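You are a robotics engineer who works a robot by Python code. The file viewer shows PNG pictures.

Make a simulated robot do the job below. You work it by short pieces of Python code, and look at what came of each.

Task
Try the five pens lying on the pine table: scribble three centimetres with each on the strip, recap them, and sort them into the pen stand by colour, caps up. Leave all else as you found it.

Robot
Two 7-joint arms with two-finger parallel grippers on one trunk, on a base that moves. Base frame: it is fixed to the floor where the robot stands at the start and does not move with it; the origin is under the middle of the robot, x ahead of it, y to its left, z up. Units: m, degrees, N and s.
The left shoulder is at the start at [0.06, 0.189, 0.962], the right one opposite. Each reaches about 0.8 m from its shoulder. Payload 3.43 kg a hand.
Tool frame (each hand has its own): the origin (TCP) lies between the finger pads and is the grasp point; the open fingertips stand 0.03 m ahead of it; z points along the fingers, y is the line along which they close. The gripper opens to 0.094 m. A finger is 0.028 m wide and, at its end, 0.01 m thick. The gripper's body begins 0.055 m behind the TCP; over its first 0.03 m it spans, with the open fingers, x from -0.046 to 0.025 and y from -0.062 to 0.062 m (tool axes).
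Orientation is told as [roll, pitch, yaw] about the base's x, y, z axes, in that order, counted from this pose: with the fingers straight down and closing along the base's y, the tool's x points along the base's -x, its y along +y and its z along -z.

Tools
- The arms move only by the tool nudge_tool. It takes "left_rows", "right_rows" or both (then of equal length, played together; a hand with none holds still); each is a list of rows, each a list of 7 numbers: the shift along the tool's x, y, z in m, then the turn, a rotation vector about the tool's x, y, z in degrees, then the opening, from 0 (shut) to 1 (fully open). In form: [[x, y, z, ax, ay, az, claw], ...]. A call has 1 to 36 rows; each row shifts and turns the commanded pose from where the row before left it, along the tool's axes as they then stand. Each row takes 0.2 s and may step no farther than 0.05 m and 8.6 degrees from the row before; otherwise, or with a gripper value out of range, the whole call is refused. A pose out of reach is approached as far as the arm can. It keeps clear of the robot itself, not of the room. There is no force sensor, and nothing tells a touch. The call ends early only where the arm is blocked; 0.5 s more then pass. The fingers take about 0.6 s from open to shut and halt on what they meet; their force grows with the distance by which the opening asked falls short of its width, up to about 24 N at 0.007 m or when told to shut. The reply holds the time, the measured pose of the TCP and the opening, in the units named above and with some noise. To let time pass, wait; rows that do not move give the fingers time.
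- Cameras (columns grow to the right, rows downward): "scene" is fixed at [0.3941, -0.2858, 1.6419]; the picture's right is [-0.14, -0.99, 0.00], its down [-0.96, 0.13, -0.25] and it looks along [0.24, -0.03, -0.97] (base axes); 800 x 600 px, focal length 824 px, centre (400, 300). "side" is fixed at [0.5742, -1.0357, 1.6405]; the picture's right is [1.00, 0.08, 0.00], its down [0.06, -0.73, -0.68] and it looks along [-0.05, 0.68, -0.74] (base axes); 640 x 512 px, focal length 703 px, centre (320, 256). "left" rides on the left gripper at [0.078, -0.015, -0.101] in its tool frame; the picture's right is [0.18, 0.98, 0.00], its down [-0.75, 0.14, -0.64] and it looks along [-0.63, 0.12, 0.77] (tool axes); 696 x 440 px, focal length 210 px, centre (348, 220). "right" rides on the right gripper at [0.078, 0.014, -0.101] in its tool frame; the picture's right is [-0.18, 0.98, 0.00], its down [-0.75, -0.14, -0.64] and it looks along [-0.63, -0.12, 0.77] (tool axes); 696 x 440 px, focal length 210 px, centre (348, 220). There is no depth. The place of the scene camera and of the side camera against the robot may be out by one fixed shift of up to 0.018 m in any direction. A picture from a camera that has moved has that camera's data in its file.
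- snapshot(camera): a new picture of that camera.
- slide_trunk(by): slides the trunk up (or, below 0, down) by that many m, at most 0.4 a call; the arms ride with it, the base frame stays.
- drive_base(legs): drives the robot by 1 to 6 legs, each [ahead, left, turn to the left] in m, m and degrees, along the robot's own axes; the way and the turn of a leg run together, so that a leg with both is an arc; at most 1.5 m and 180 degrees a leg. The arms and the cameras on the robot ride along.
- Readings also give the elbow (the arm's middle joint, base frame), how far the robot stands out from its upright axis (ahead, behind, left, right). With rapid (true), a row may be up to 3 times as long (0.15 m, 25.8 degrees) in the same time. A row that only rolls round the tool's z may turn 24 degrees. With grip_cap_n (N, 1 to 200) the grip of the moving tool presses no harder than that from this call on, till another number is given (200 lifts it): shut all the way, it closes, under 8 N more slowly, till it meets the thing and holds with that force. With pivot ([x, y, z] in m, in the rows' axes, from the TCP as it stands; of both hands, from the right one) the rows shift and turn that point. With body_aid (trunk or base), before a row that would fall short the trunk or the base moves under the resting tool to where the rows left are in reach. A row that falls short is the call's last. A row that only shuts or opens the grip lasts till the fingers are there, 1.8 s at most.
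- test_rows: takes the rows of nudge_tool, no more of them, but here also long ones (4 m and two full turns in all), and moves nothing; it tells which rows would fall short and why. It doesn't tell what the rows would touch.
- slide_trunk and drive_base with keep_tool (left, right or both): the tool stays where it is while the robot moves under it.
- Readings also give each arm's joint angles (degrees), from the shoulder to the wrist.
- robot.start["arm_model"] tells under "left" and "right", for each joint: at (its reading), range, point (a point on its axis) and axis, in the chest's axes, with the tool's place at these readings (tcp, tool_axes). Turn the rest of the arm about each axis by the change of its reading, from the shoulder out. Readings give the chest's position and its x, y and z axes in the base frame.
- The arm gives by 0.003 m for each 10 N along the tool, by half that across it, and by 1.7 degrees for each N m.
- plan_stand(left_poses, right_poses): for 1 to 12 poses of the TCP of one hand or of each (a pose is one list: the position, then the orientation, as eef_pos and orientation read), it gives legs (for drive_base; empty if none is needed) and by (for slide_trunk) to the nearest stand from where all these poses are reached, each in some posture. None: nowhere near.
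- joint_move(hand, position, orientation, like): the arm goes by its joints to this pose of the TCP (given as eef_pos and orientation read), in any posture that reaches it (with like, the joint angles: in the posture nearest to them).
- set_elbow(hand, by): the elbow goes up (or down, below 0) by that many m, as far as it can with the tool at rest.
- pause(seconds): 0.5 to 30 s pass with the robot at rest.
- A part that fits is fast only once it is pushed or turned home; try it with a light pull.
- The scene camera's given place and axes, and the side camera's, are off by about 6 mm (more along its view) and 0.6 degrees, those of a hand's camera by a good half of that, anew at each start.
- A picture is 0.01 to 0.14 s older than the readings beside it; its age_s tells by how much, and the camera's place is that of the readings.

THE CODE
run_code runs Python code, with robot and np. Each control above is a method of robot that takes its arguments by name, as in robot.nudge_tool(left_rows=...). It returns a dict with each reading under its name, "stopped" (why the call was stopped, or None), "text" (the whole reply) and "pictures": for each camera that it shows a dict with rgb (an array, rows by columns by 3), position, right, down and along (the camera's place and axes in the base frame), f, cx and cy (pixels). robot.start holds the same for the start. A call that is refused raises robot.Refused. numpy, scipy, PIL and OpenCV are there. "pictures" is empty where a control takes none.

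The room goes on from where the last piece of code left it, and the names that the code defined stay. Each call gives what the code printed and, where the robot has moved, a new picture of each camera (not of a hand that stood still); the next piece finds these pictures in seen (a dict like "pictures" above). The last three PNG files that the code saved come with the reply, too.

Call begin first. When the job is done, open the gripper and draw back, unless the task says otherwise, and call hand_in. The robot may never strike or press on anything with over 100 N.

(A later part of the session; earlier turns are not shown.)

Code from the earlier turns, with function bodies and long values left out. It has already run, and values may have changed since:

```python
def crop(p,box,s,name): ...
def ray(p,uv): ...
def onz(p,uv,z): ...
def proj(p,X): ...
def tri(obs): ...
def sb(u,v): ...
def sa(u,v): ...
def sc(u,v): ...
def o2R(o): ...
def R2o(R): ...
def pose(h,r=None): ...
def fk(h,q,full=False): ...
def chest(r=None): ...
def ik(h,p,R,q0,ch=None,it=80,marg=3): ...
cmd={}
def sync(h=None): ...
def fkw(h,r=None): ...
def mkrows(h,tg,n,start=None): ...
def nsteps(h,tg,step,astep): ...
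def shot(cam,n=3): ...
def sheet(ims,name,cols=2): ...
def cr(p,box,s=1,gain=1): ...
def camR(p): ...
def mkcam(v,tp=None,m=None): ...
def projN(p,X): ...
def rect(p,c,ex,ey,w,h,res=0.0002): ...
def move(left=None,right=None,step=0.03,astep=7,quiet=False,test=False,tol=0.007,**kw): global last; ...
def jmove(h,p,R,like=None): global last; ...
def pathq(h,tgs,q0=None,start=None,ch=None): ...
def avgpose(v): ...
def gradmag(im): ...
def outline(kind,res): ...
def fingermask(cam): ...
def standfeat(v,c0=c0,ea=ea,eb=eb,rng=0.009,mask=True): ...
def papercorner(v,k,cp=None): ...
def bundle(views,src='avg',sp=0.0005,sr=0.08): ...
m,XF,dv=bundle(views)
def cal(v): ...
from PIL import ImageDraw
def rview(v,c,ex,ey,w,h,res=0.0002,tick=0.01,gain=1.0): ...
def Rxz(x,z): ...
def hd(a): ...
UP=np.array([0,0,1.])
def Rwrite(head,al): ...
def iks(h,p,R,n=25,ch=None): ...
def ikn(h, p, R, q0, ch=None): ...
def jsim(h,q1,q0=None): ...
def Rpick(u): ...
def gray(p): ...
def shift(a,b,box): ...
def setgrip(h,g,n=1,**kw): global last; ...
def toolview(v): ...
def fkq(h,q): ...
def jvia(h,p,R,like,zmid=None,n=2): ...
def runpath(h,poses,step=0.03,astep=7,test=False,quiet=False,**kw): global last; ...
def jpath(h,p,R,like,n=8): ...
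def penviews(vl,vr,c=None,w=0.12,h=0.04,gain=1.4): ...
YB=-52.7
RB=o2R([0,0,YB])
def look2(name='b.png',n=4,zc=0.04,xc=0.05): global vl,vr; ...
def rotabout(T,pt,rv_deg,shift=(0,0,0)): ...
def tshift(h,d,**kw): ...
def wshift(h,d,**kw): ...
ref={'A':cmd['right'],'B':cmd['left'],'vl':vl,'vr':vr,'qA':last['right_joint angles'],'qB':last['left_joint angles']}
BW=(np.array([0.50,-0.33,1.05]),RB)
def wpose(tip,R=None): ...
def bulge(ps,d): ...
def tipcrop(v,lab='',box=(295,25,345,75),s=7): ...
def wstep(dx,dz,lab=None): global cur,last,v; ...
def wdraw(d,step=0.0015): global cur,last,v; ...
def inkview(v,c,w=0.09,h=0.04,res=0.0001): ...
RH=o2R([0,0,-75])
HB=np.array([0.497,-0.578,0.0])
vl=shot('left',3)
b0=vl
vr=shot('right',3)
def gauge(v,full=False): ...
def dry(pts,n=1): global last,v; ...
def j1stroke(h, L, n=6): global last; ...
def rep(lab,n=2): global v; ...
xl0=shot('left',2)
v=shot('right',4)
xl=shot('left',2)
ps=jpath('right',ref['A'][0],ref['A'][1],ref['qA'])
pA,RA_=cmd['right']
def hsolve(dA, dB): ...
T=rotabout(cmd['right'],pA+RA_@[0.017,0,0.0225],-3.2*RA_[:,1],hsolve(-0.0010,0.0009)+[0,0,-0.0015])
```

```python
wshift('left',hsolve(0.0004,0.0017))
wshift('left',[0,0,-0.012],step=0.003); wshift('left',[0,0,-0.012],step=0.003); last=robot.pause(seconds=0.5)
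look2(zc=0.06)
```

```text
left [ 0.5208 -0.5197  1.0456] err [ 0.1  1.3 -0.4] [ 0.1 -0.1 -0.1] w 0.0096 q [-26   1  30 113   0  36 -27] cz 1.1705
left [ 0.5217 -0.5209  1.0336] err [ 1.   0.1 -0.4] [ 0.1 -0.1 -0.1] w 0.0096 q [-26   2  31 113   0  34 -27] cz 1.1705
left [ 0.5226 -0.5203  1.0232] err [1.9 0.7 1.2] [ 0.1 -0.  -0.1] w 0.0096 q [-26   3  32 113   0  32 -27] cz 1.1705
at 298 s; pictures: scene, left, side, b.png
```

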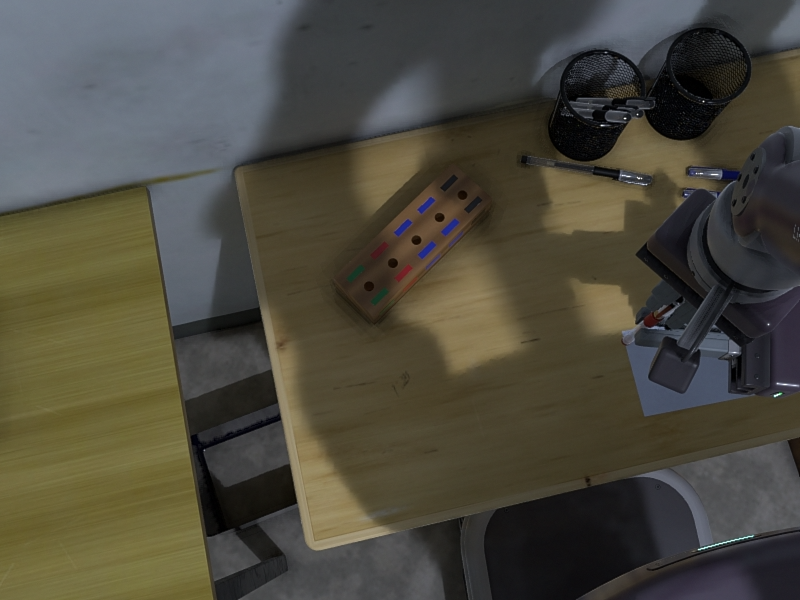

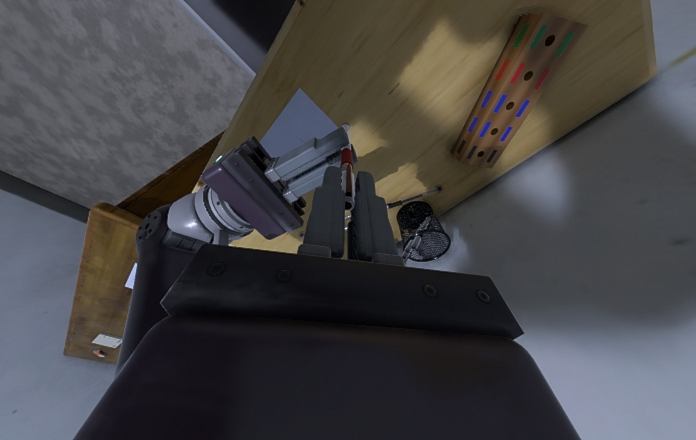

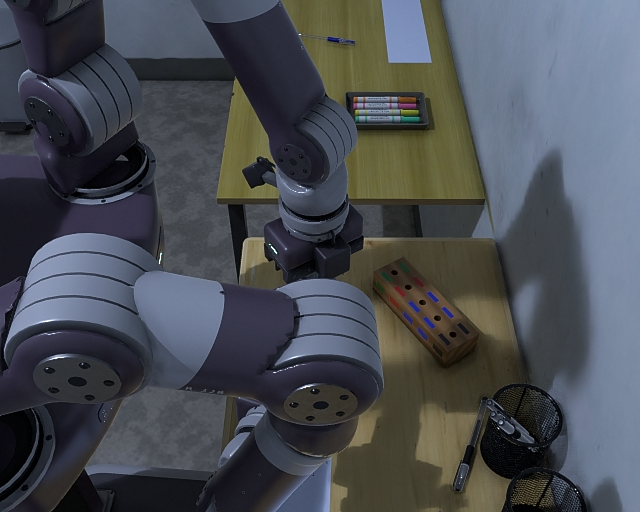

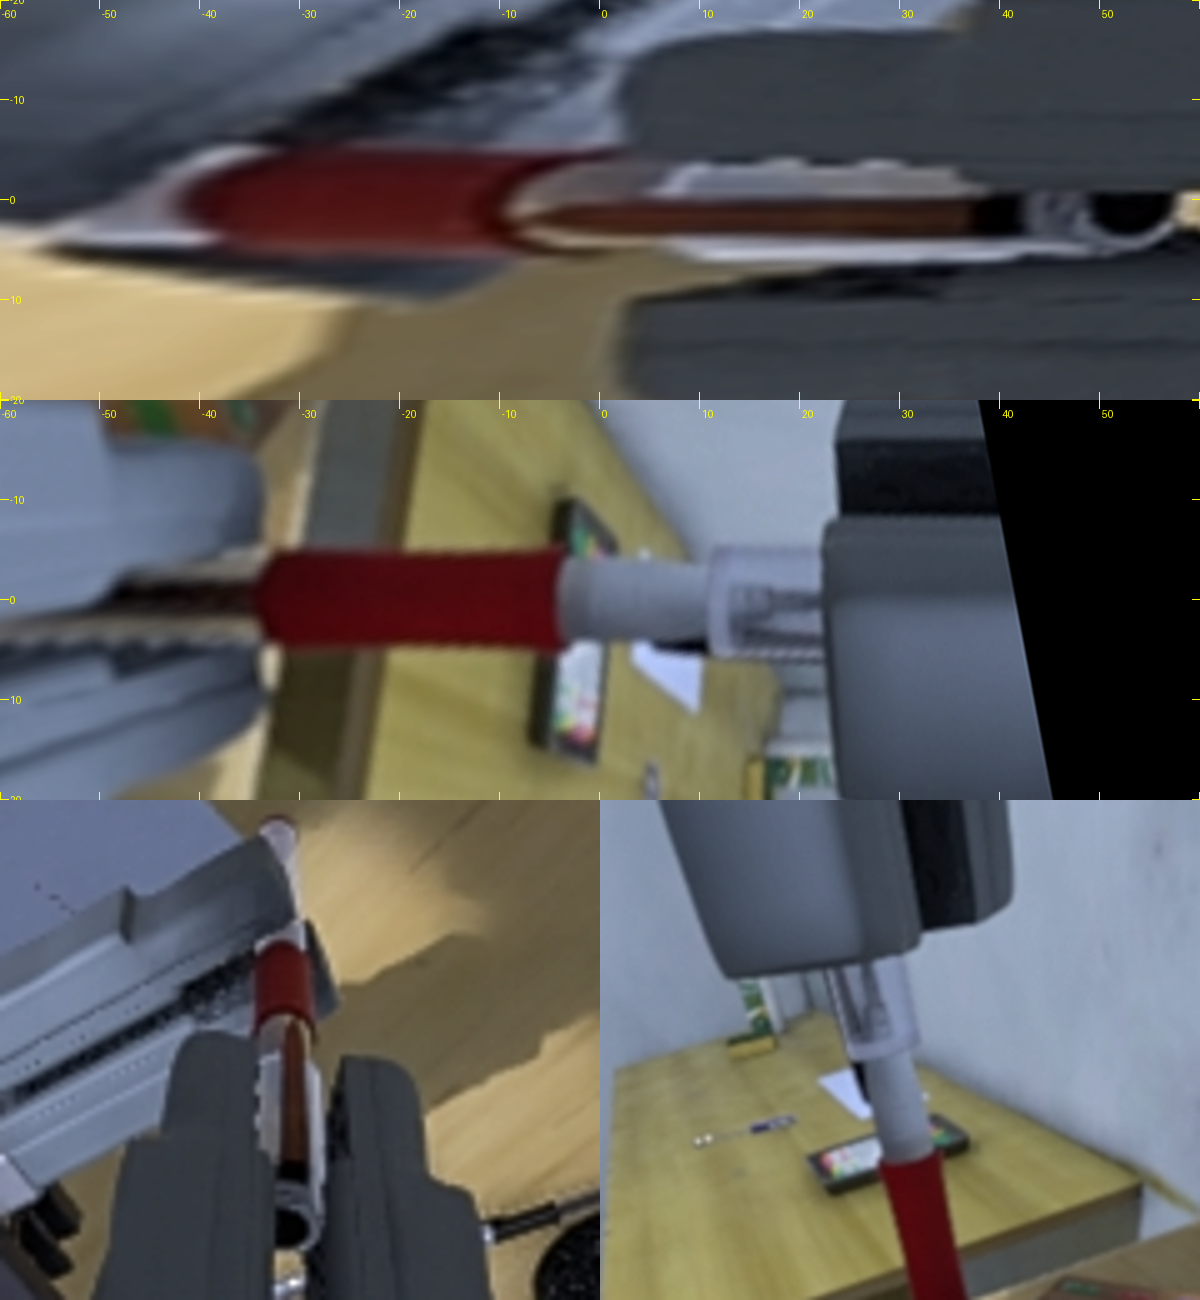

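```python
def strip(v,lab=''):
    im=rview(toolview(v),[0.04,0,0.0235],[1,0,0],[0,-1,0],0.07,0.018,0.0001,gain=1.3); ImageDraw.Draw(im).text((40,150),lab,fill=(255,255,255)); return im
ims=[strip(ref['vr'],'before uncapping')]; z0=cmd['left'][0].copy()
for dz in [0.010,0.013,0.015,0.017,0.019,0.021]:
    move(left=(z0-[0,0,dz],RB),step=0.002,quiet=True); last=robot.pause(seconds=0.5)
    print(dz,((fkw('left')[0]-cmd['left'][0])*1000).round(1),((fkw('right')[0]-cmd['right'][0])*1000).round(1),last['left_grip_width'],last['right_grip_width'])
    ims.append(strip(shot('right',2),str(dz)))
sheet(ims,'a.png',2)
```

```text
0.01 [-0.1  1.4  0.7] [0.5 1.1 1.5] 0.0096 0.0076
0.013 [-0.2  1.4 -0.2] [0.5 1.1 1.5] 0.0096 0.0076
0.015 [-0.3  1.5  0.8] [-0.1  1.1  0.7] 0.0096 0.0076
0.017 [0.2 0.7 2.6] [0.1 1.  0.2] 0.0096 0.0076
0.019 [0.3 1.1 3.8] [ 0.1  0.9 -0. ] 0.0096 0.0076
0.021 [0.9 0.7 5.6] [ 0.3  0.5 -0.9] 0.0096 0.0076
at 305 s; pictures: scene, left, side, a.png
```

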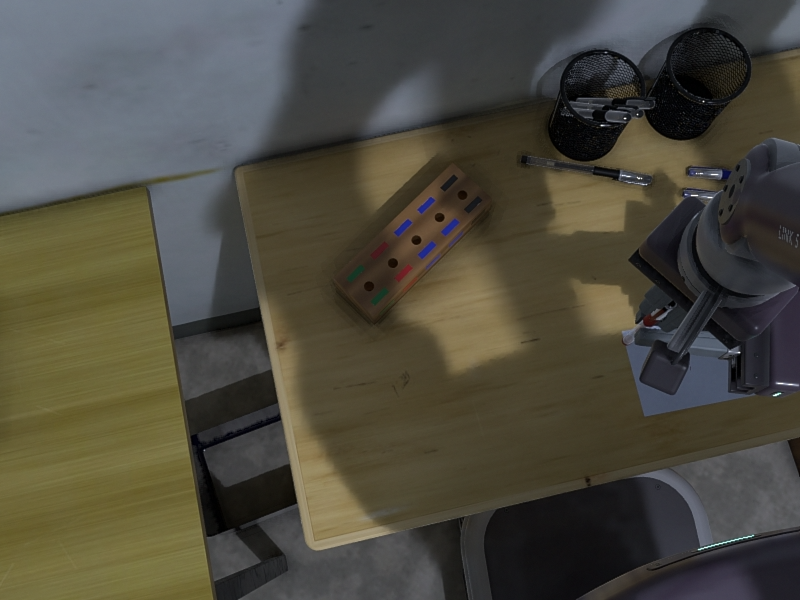

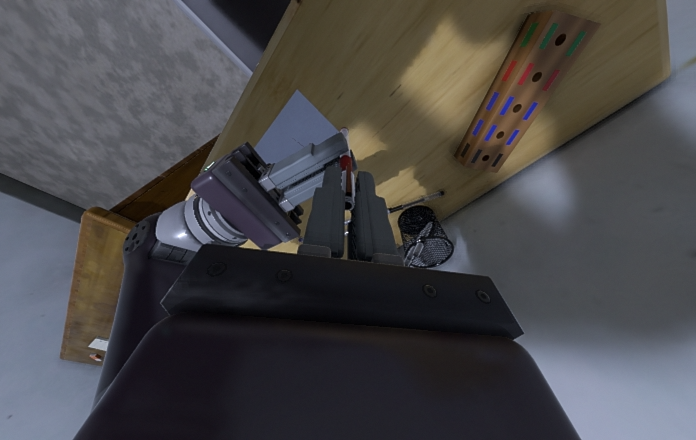

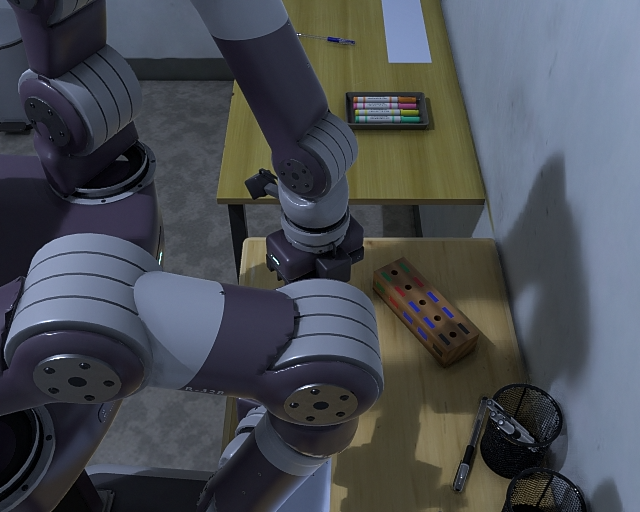

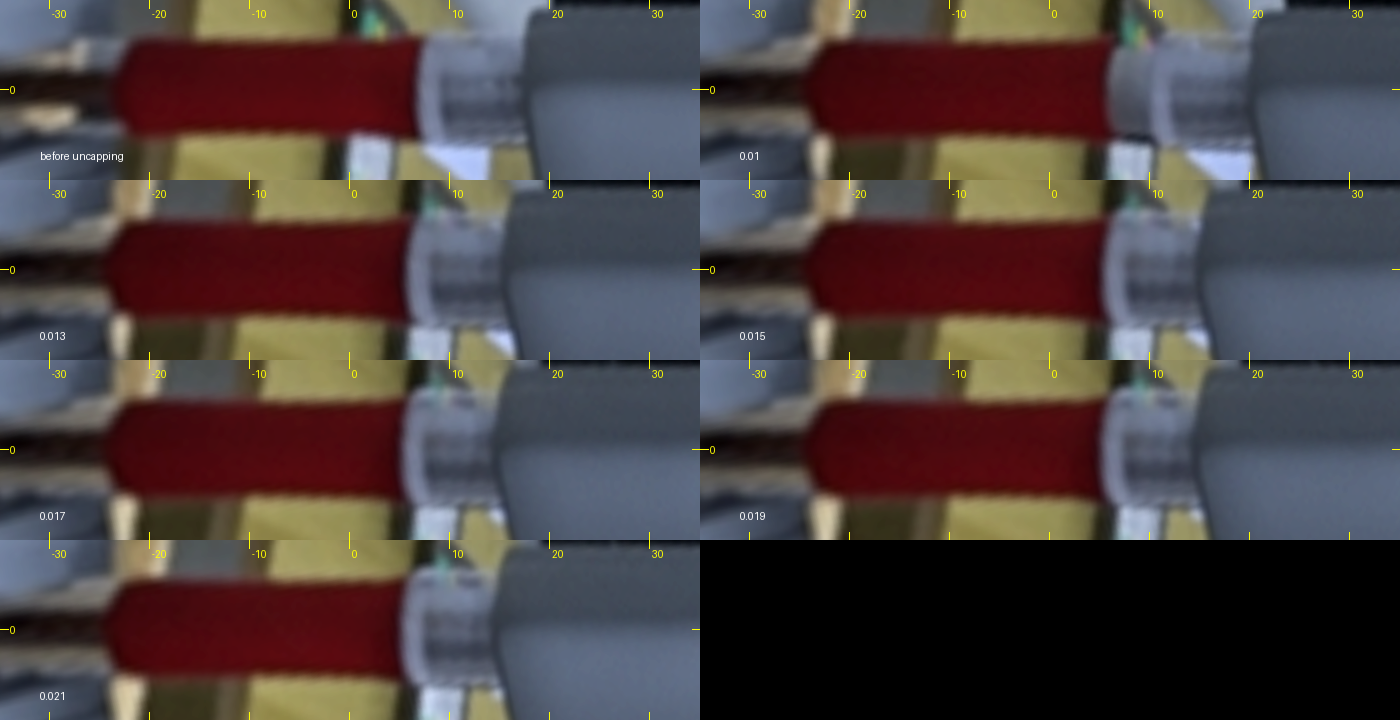

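```python
ims=[]
for dz in [0.014,0.011,0.014]:
    move(left=(z0-[0,0,dz],RB),step=0.003,quiet=True); last=robot.pause(seconds=0.6)
    print(dz,((fkw('left')[0]-cmd['left'][0])*1000).round(1),((fkw('right')[0]-cmd['right'][0])*1000).round(1))
    ims.append(strip(shot('right',2),str(dz)))
sheet(ims,'a.png',2)
```

```text
0.014 [-0.   1.   0.8] [0.2 1.5 1.6]
0.011 [-0.5  0.6 -0.1] [0.1 1.2 2.7]
0.014 [-0.5  0.6  1.6] [-0.1  1.2  2.4]
at 309 s; pictures: scene, right, left, side, a.png
```

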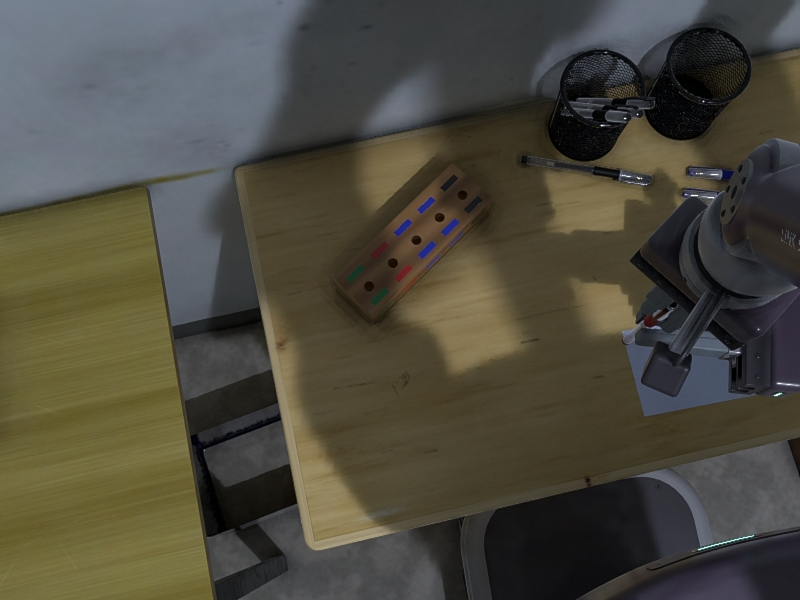

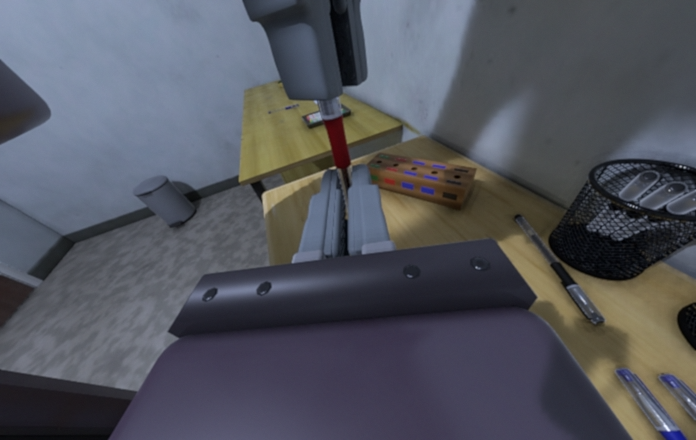

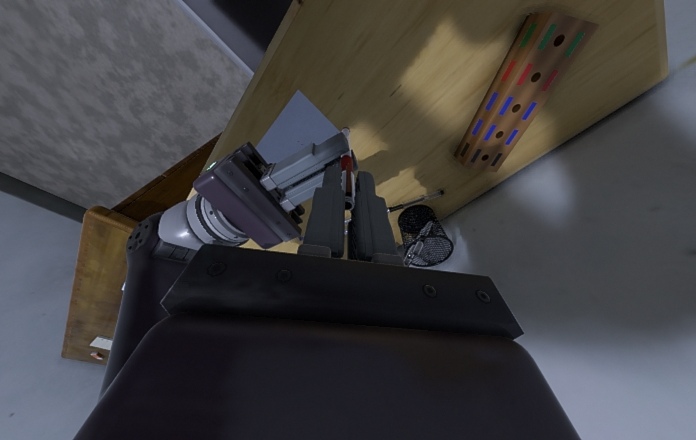

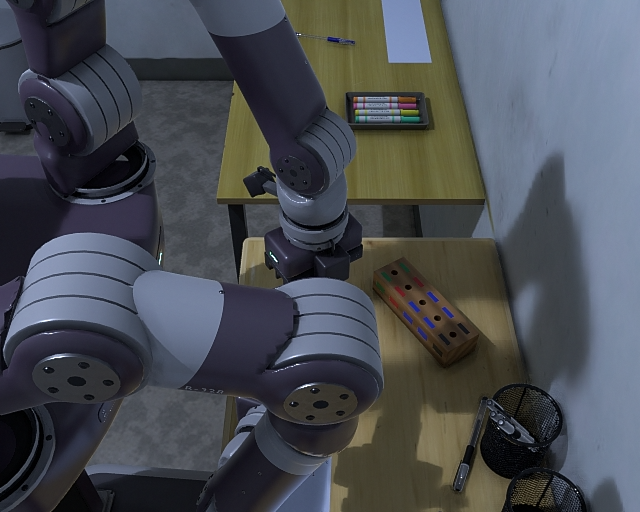

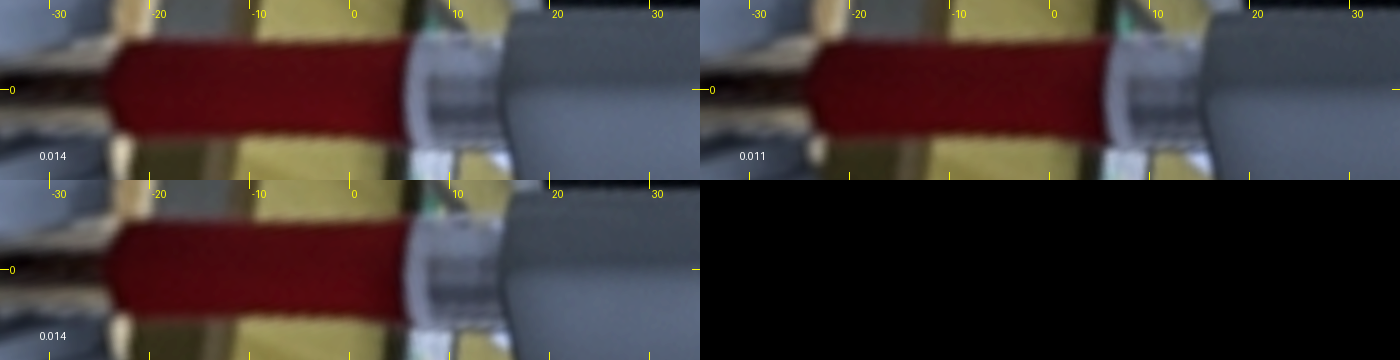

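```python
setgrip('right',0.3); tshift('right',[0,0,-0.05],step=0.015); last=robot.pause(seconds=0.5)
HOLE={i:XF['h%d'%i].copy() for i in range(5)}
move(left=([0.57,-0.42,1.02],RB)); move(left=([*HOLE[1][:2],1.0],RB))
RO=Rwrite(40,30)
def obspose(i): return (np.array([*HOLE[i][:2],0.872])-0.075*hd(40),RO)
T=wpose([0.52,-0.60,0.846]); runpath('right',bulge(jpath('right',T[0],T[1],[-4,29,54,100,-84,-60,-4]),[0.03,0,0]))
setgrip('right',0.8)
pathq('right',[obspose(1)]); move(right=obspose(1),test=True)
```

```text
right [ 0.5012 -0.5938  0.9257] err [ 1.4 -0.7  1.6] [ 0.1  0.1 -0.1] w 0.0278 q [  6  60  35 113 -80 -90 153] cz 1.1632
left [ 0.5711 -0.419   1.0202] err [1.1 1.  0.2] [-0.1  0.1 -0.1] w 0.0096 q [ -5   6  31 108   0  34 -48] cz 1.1657
left [ 0.6478 -0.3108  0.9981] err [-0.9  3.1 -1.9] [ 0.   0.  -0.1] w 0.0096 q [ 11  22  27  90   0  40 -64] cz 1.1657
right [ 0.5213 -0.5827  0.9251] err [ 1.1 -1.1  2.3] [-0.1 -0.1 -0.1] w 0.0278 q [ -2  29  51 101 -88 -60  -1] cz 1.1657
   [ 0.5912 -0.3621  0.872 ] [ -0. -60.  40.] [-55.  45.  48.  75.  17. -49.  -4.] maxerr 0.0000 min|j6| 49
every row is in reach
at 322 s; pictures: scene, right, left, side
```

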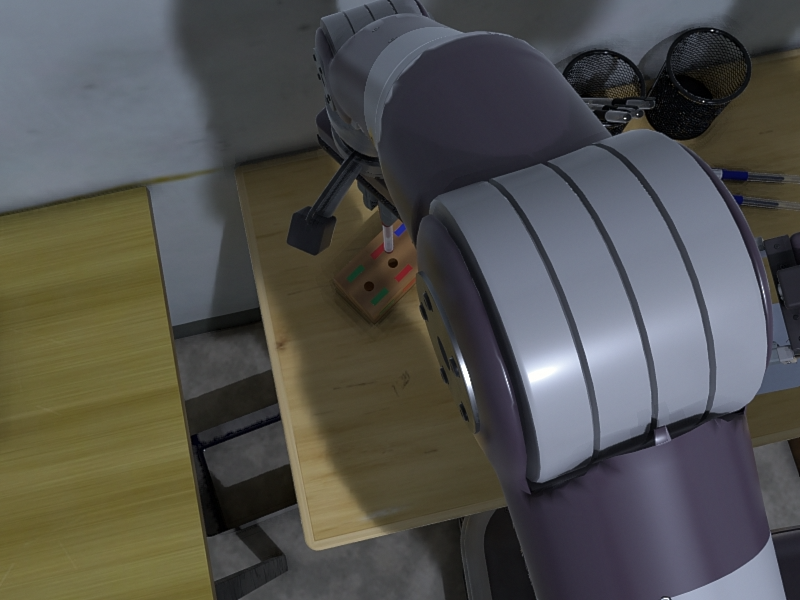

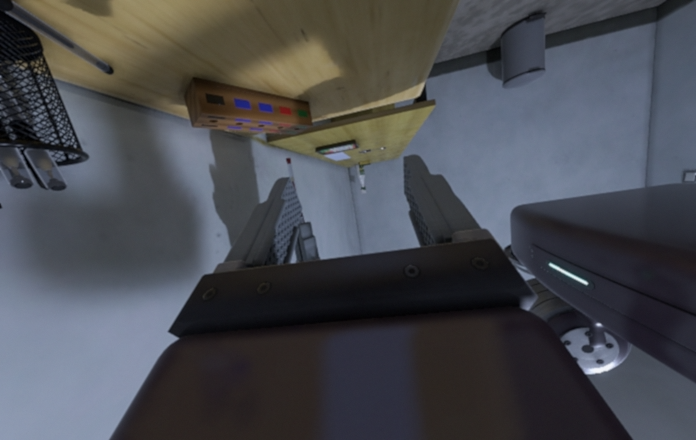

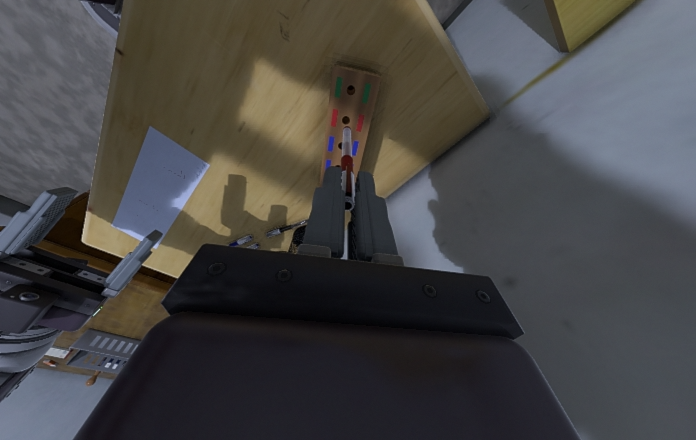

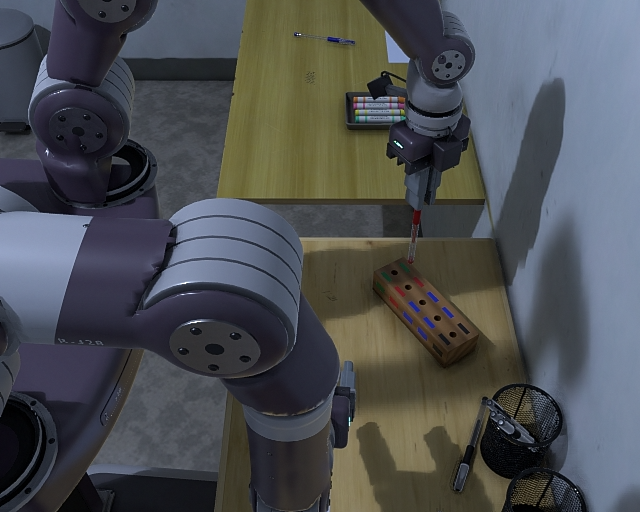

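```python
move(right=obspose(1))
move(left=([*HOLE[1][:2],0.7897+0.154+0.005],RB),step=0.015); last=robot.pause(seconds=0.5)
ROWD=hd(YB)
def lookhole(i,n=4,name='a.png'):
    global vl,vr
    vl=cal(shot('left',n));vr=cal(shot('right',n)); H=HOLE[i]
    a=rview(vr,H+[0,0,0.02],ROWD,[0,0,-1],0.05,0.07,0.00008,tick=0.005,gain=1.4)
    b=rview(vl,H,hd(YB+90),ROWD,0.05,0.07,0.00008,tick=0.005,gain=1.5)
    sheet([a,b],name)
lookhole(1)
```

```text
right [ 0.5911 -0.3623  0.8718] err [-0.1 -0.2 -0.2] [0.1 0.1 0.1] w 0.0749 q [-55  45  48  76  17 -49  -4] cz 1.1646
left [ 0.6498 -0.3121  0.9475] err [ 1.1  1.8 -1.2] [ 0.   0.  -0.1] w 0.0096 q [ 11  28  30  88   0  34 -64] cz 1.1646
at 327 s; pictures: scene, right, left, side, a.png
```

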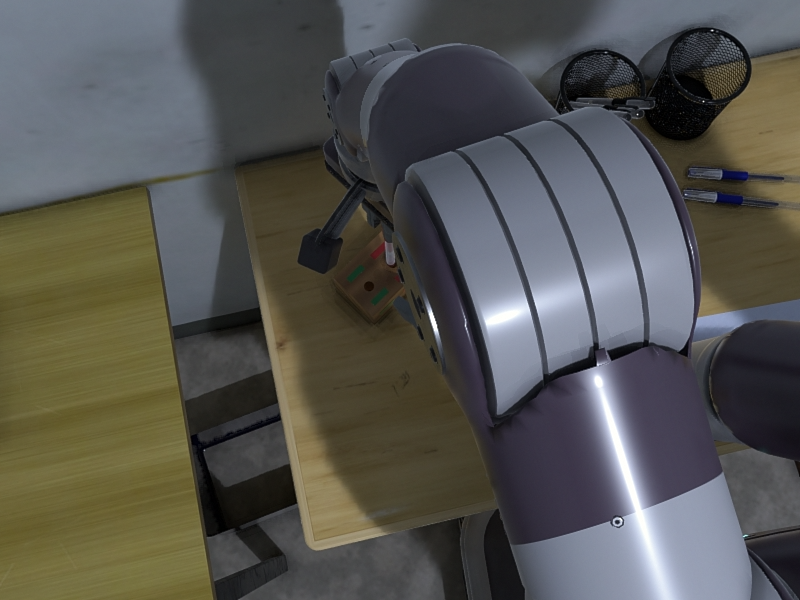

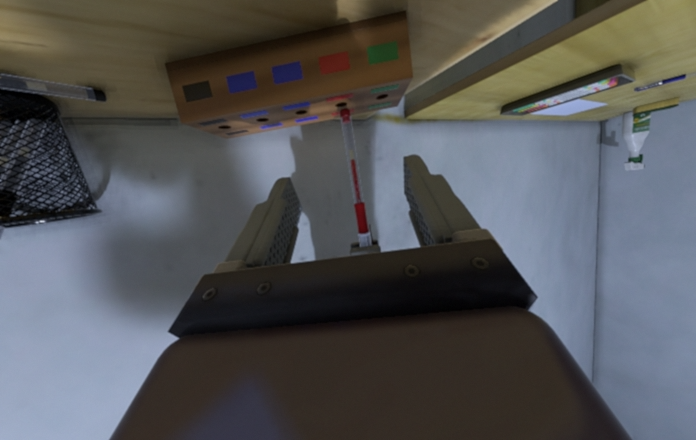

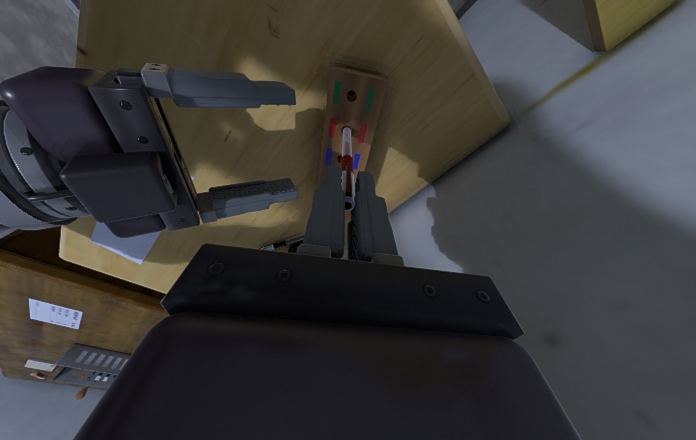

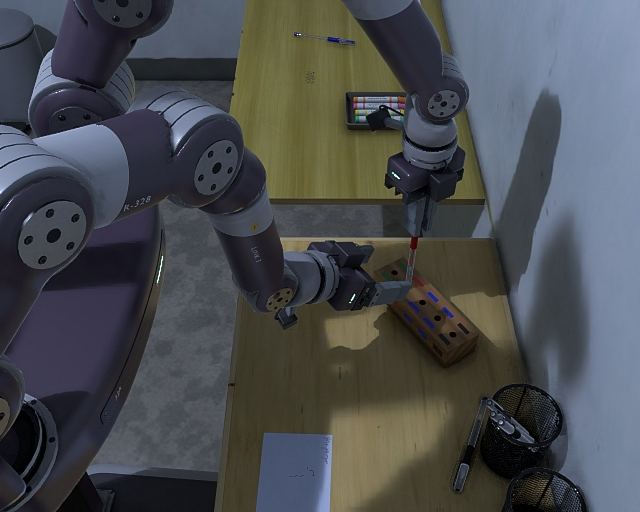

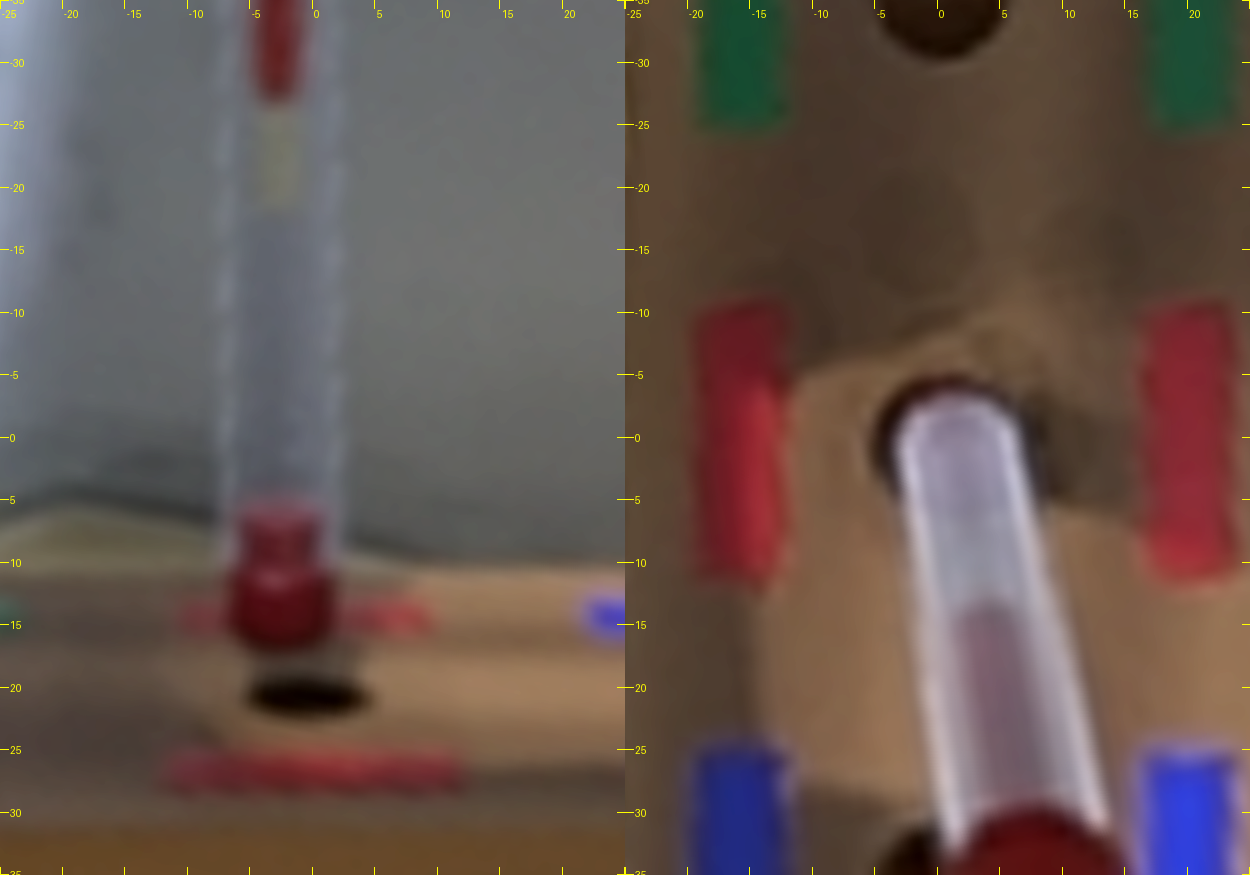

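```python
def hmove(dr,dy,dz,**kw):
    global last
    wshift('left',ROWD*dr/1000+hd(YB+90)*dy/1000+UP*dz/1000,quiet=True,**kw); last=robot.pause(seconds=0.5)
    print('B z',round(cmd['left'][0][2],4),'fk err',((fkw('left')[0]-cmd['left'][0])*1000).round(1),'w',last['left_grip_width'])
hmove(2.2,-0.8,-3); lookhole(1)
```

```text
B z 0.9457 fk err [-0.6  1.1  1.1] w 0.0096
at 328 s; pictures: scene, left, side, a.png
```

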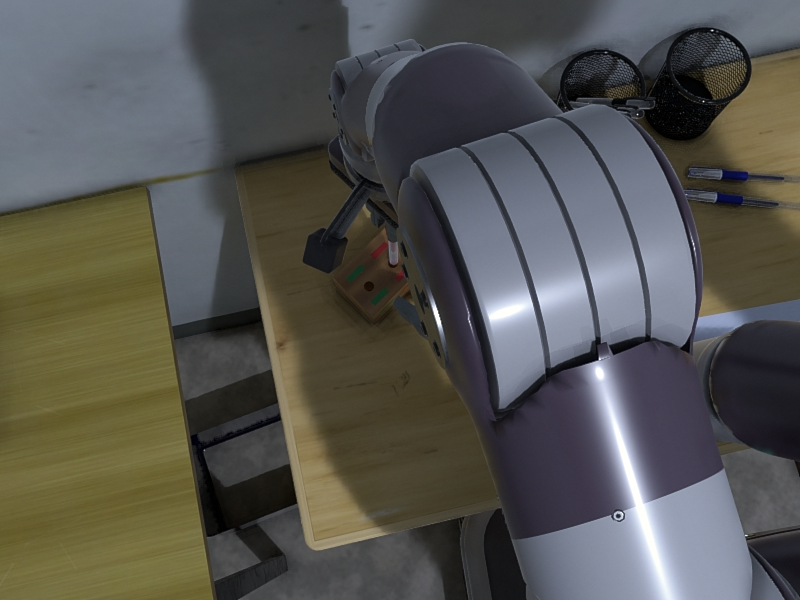

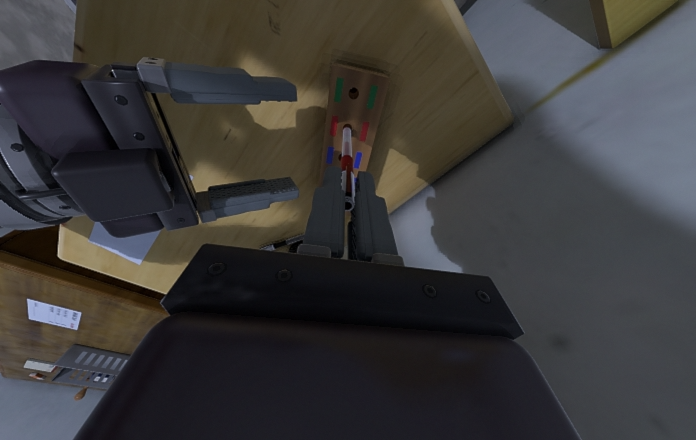

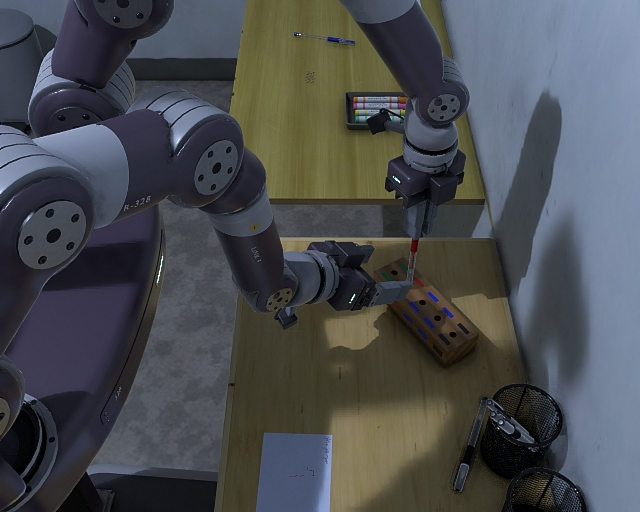

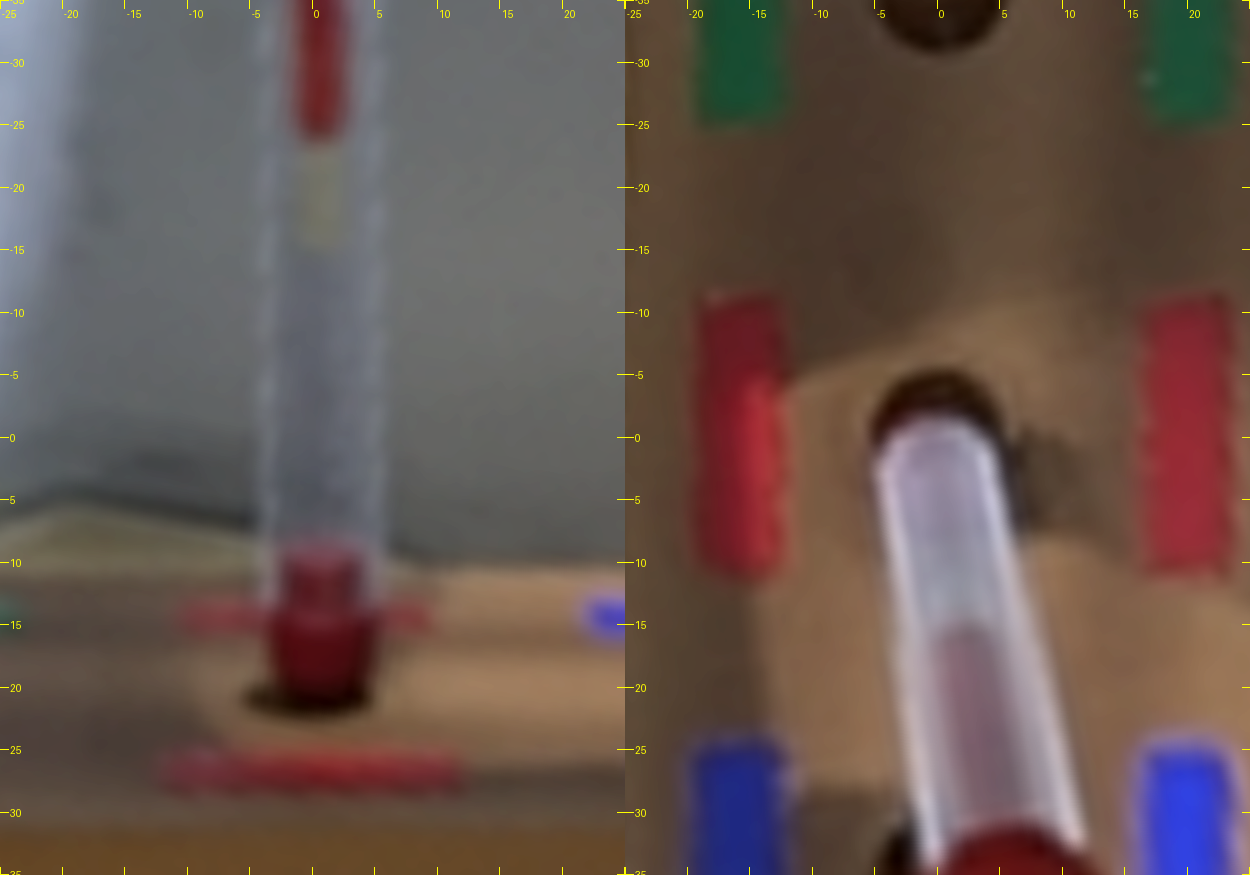

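```python
hmove(-0.8,0.3,0); hmove(0,0,-4,step=0.004); lookhole(1)
```

```text
B z 0.9457 fk err [-1.   1.6  0.3] w 0.0096
B z 0.9417 fk err [-0.9  1.6  1.4] w 0.0096
at 330 s; pictures: scene, left, side, a.png
```

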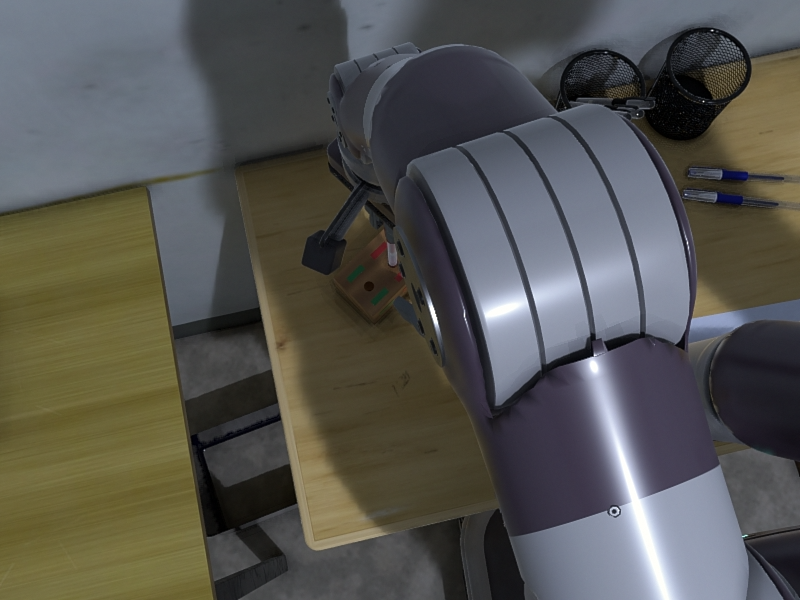

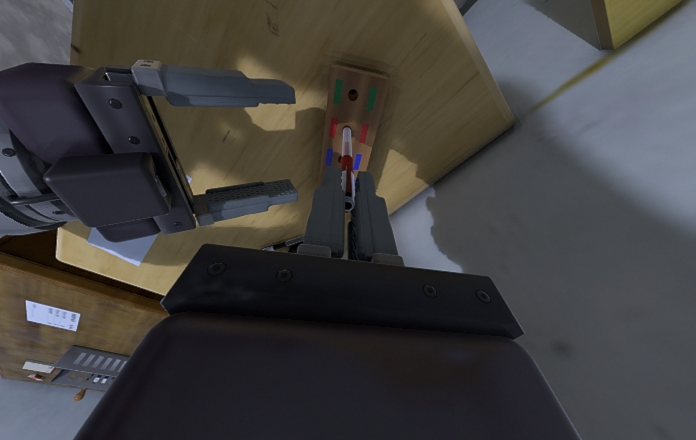

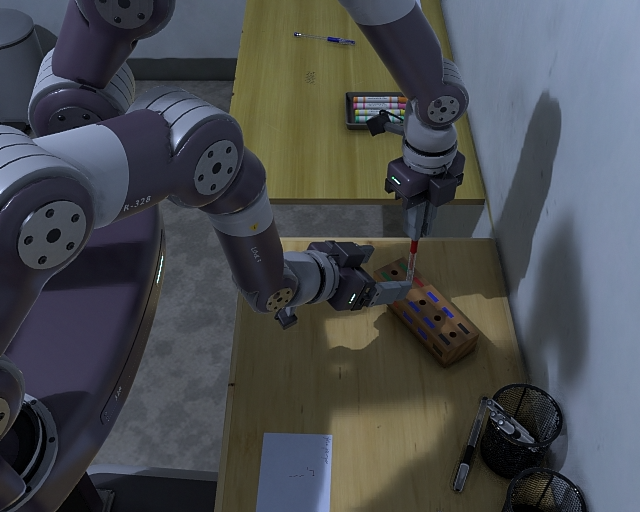

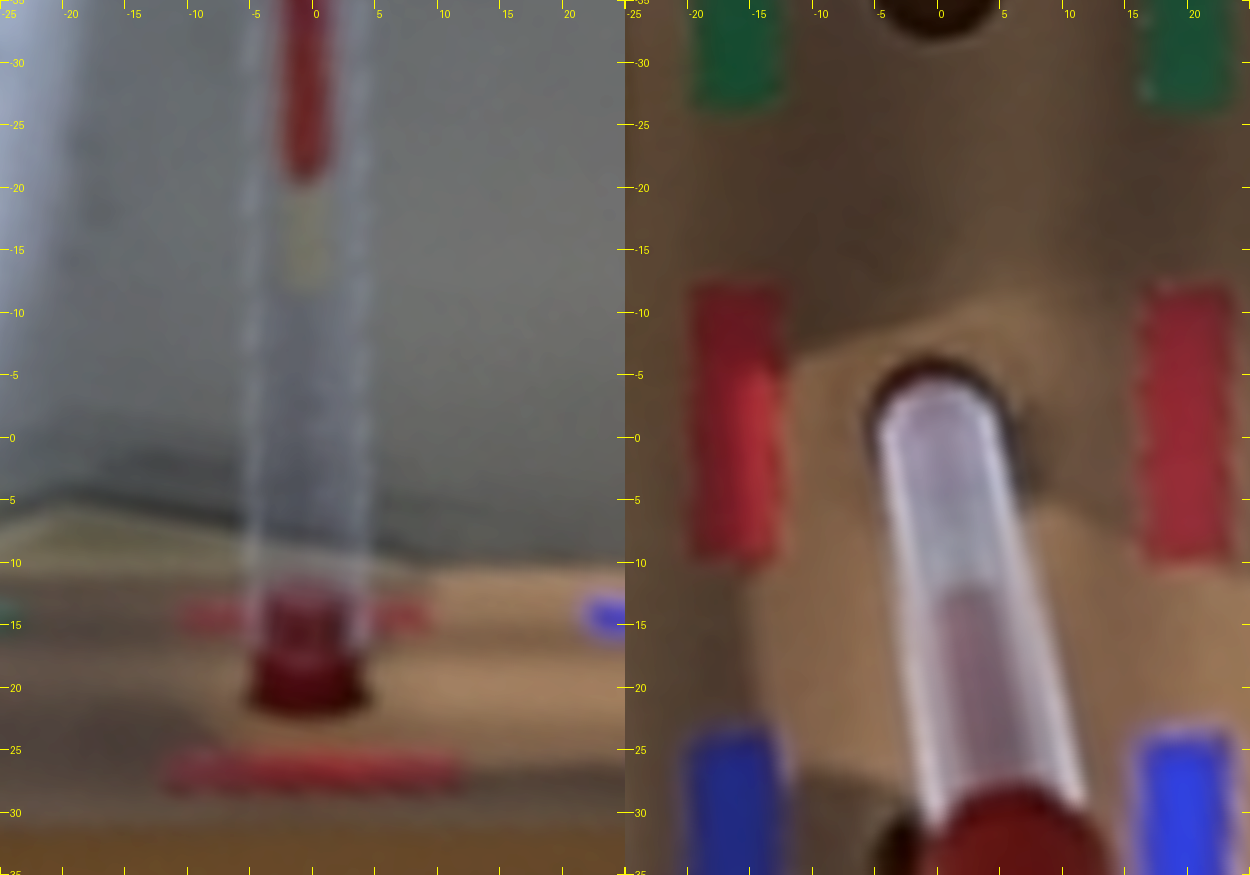

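```python
def lag(h='left'): return float((fkw(h)[0]-cmd[h][0])[2]*1000)
for k in range(13):
    hmove(0,0,-3,step=0.003)
    if lag()>2.6: break
lookhole(1)
```

```text
B z 0.9387 fk err [-0.9  1.6  1. ] w 0.0096
B z 0.9357 fk err [-0.9  1.6  0.9] w 0.0096
B z 0.9327 fk err [-0.8  0.9  1.2] w 0.0096
B z 0.9297 fk err [-1.5  0.8  0.5] w 0.0096
B z 0.9267 fk err [-0.3  1.   0.9] w 0.0096
B z 0.9237 fk err [-0.5  1.7  1.2] w 0.0096
B z 0.9207 fk err [-0.2  1.7  1.8] w 0.0096
B z 0.9177 fk err [-1.2  2.2  1.1] w 0.0096
B z 0.9147 fk err [-2.   2.1  1.2] w 0.0096
B z 0.9117 fk err [-1.1  2.2  1.6] w 0.0096
B z 0.9087 fk err [0.  1.7 1.5] w 0.0096
B z 0.9057 fk err [-0.5  1.6  1.5] w 0.0096
B z 0.9027 fk err [0.7 1.4 5.3] w 0.0096
at 344 s; pictures: scene, left, side, a.png
```

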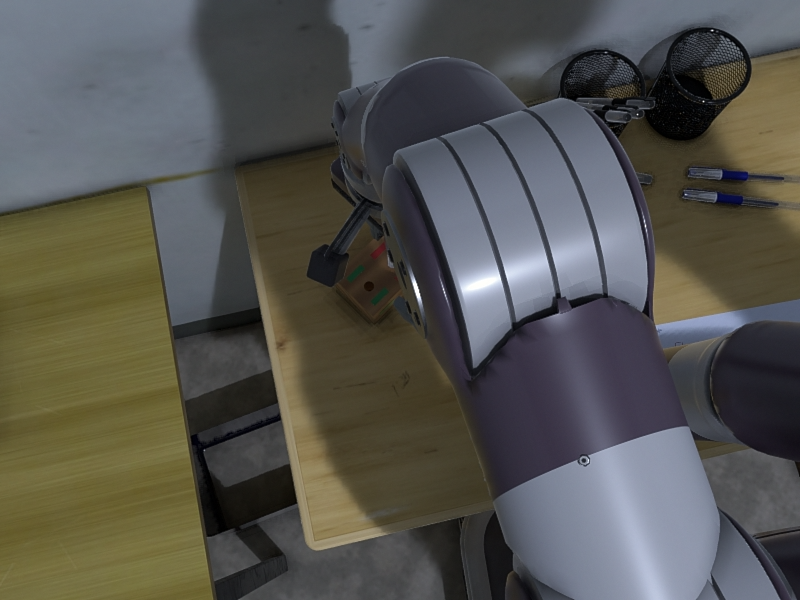

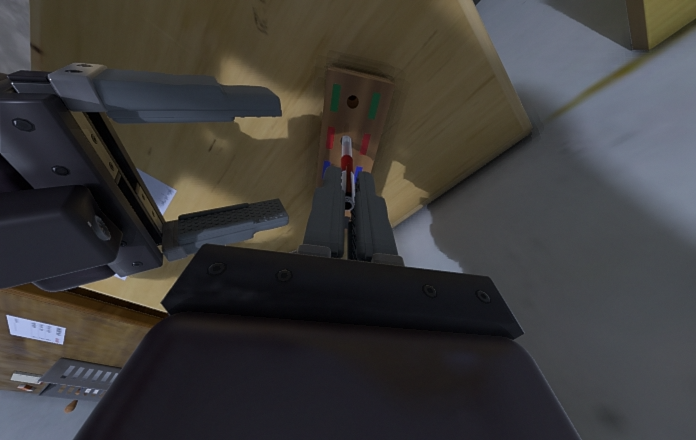

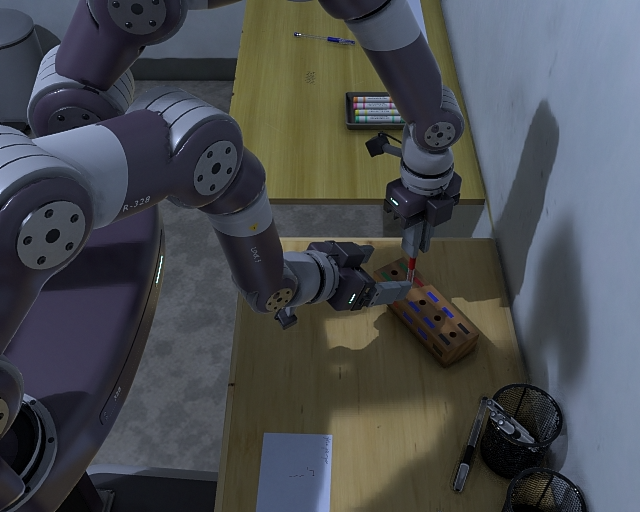

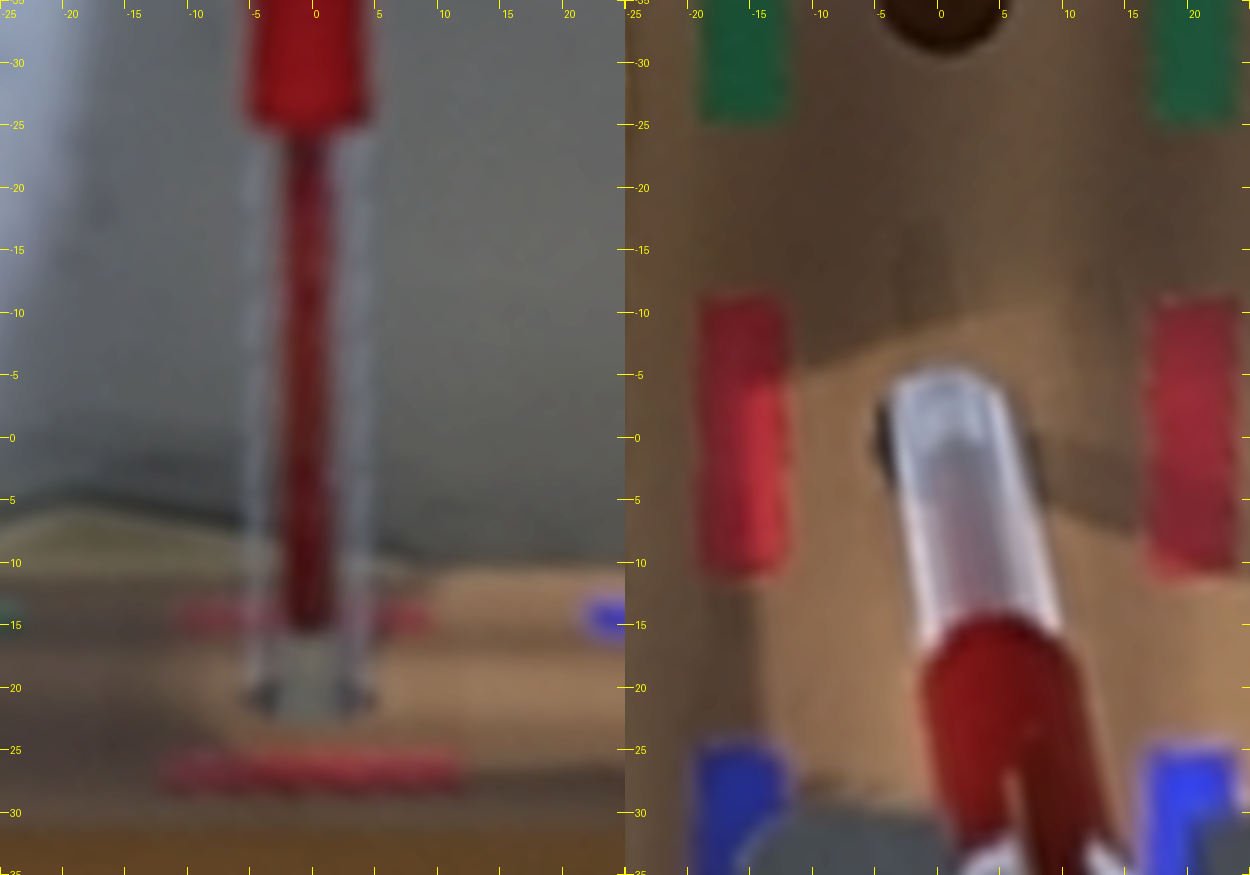

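```python
hmove(0,0,3.3); setgrip('left',0.28); robot.pause(seconds=0.5)
wshift('left',[0,0,0.07],step=0.015); last=robot.pause(seconds=0.5)
v=shot('right',3); red_in=v
rview(cal(v),HOLE[1]+[0,0,0.05],ROWD,[0,0,-1],0.16,0.17,0.0002,gain=1.4).save('a.png')
print('empty shut',setgrip('left',0.0,2))
vl=shot('left',3); cr(vl,(290,140,410,270),6,1.4).save('b.png')
```

```text
B z 0.906 fk err [-0.9  1.3  0.2] w 0.0096
left [ 0.6486 -0.3146  0.9768] err [-0.5  0.7  0.8] [-0.1 -0.1 -0.1] w 0.0267 q [ 11  25  28  90   0  37 -64] cz 1.164
empty shut 0.0
at 349 s; pictures: scene, left, side, a.png, b.png
```

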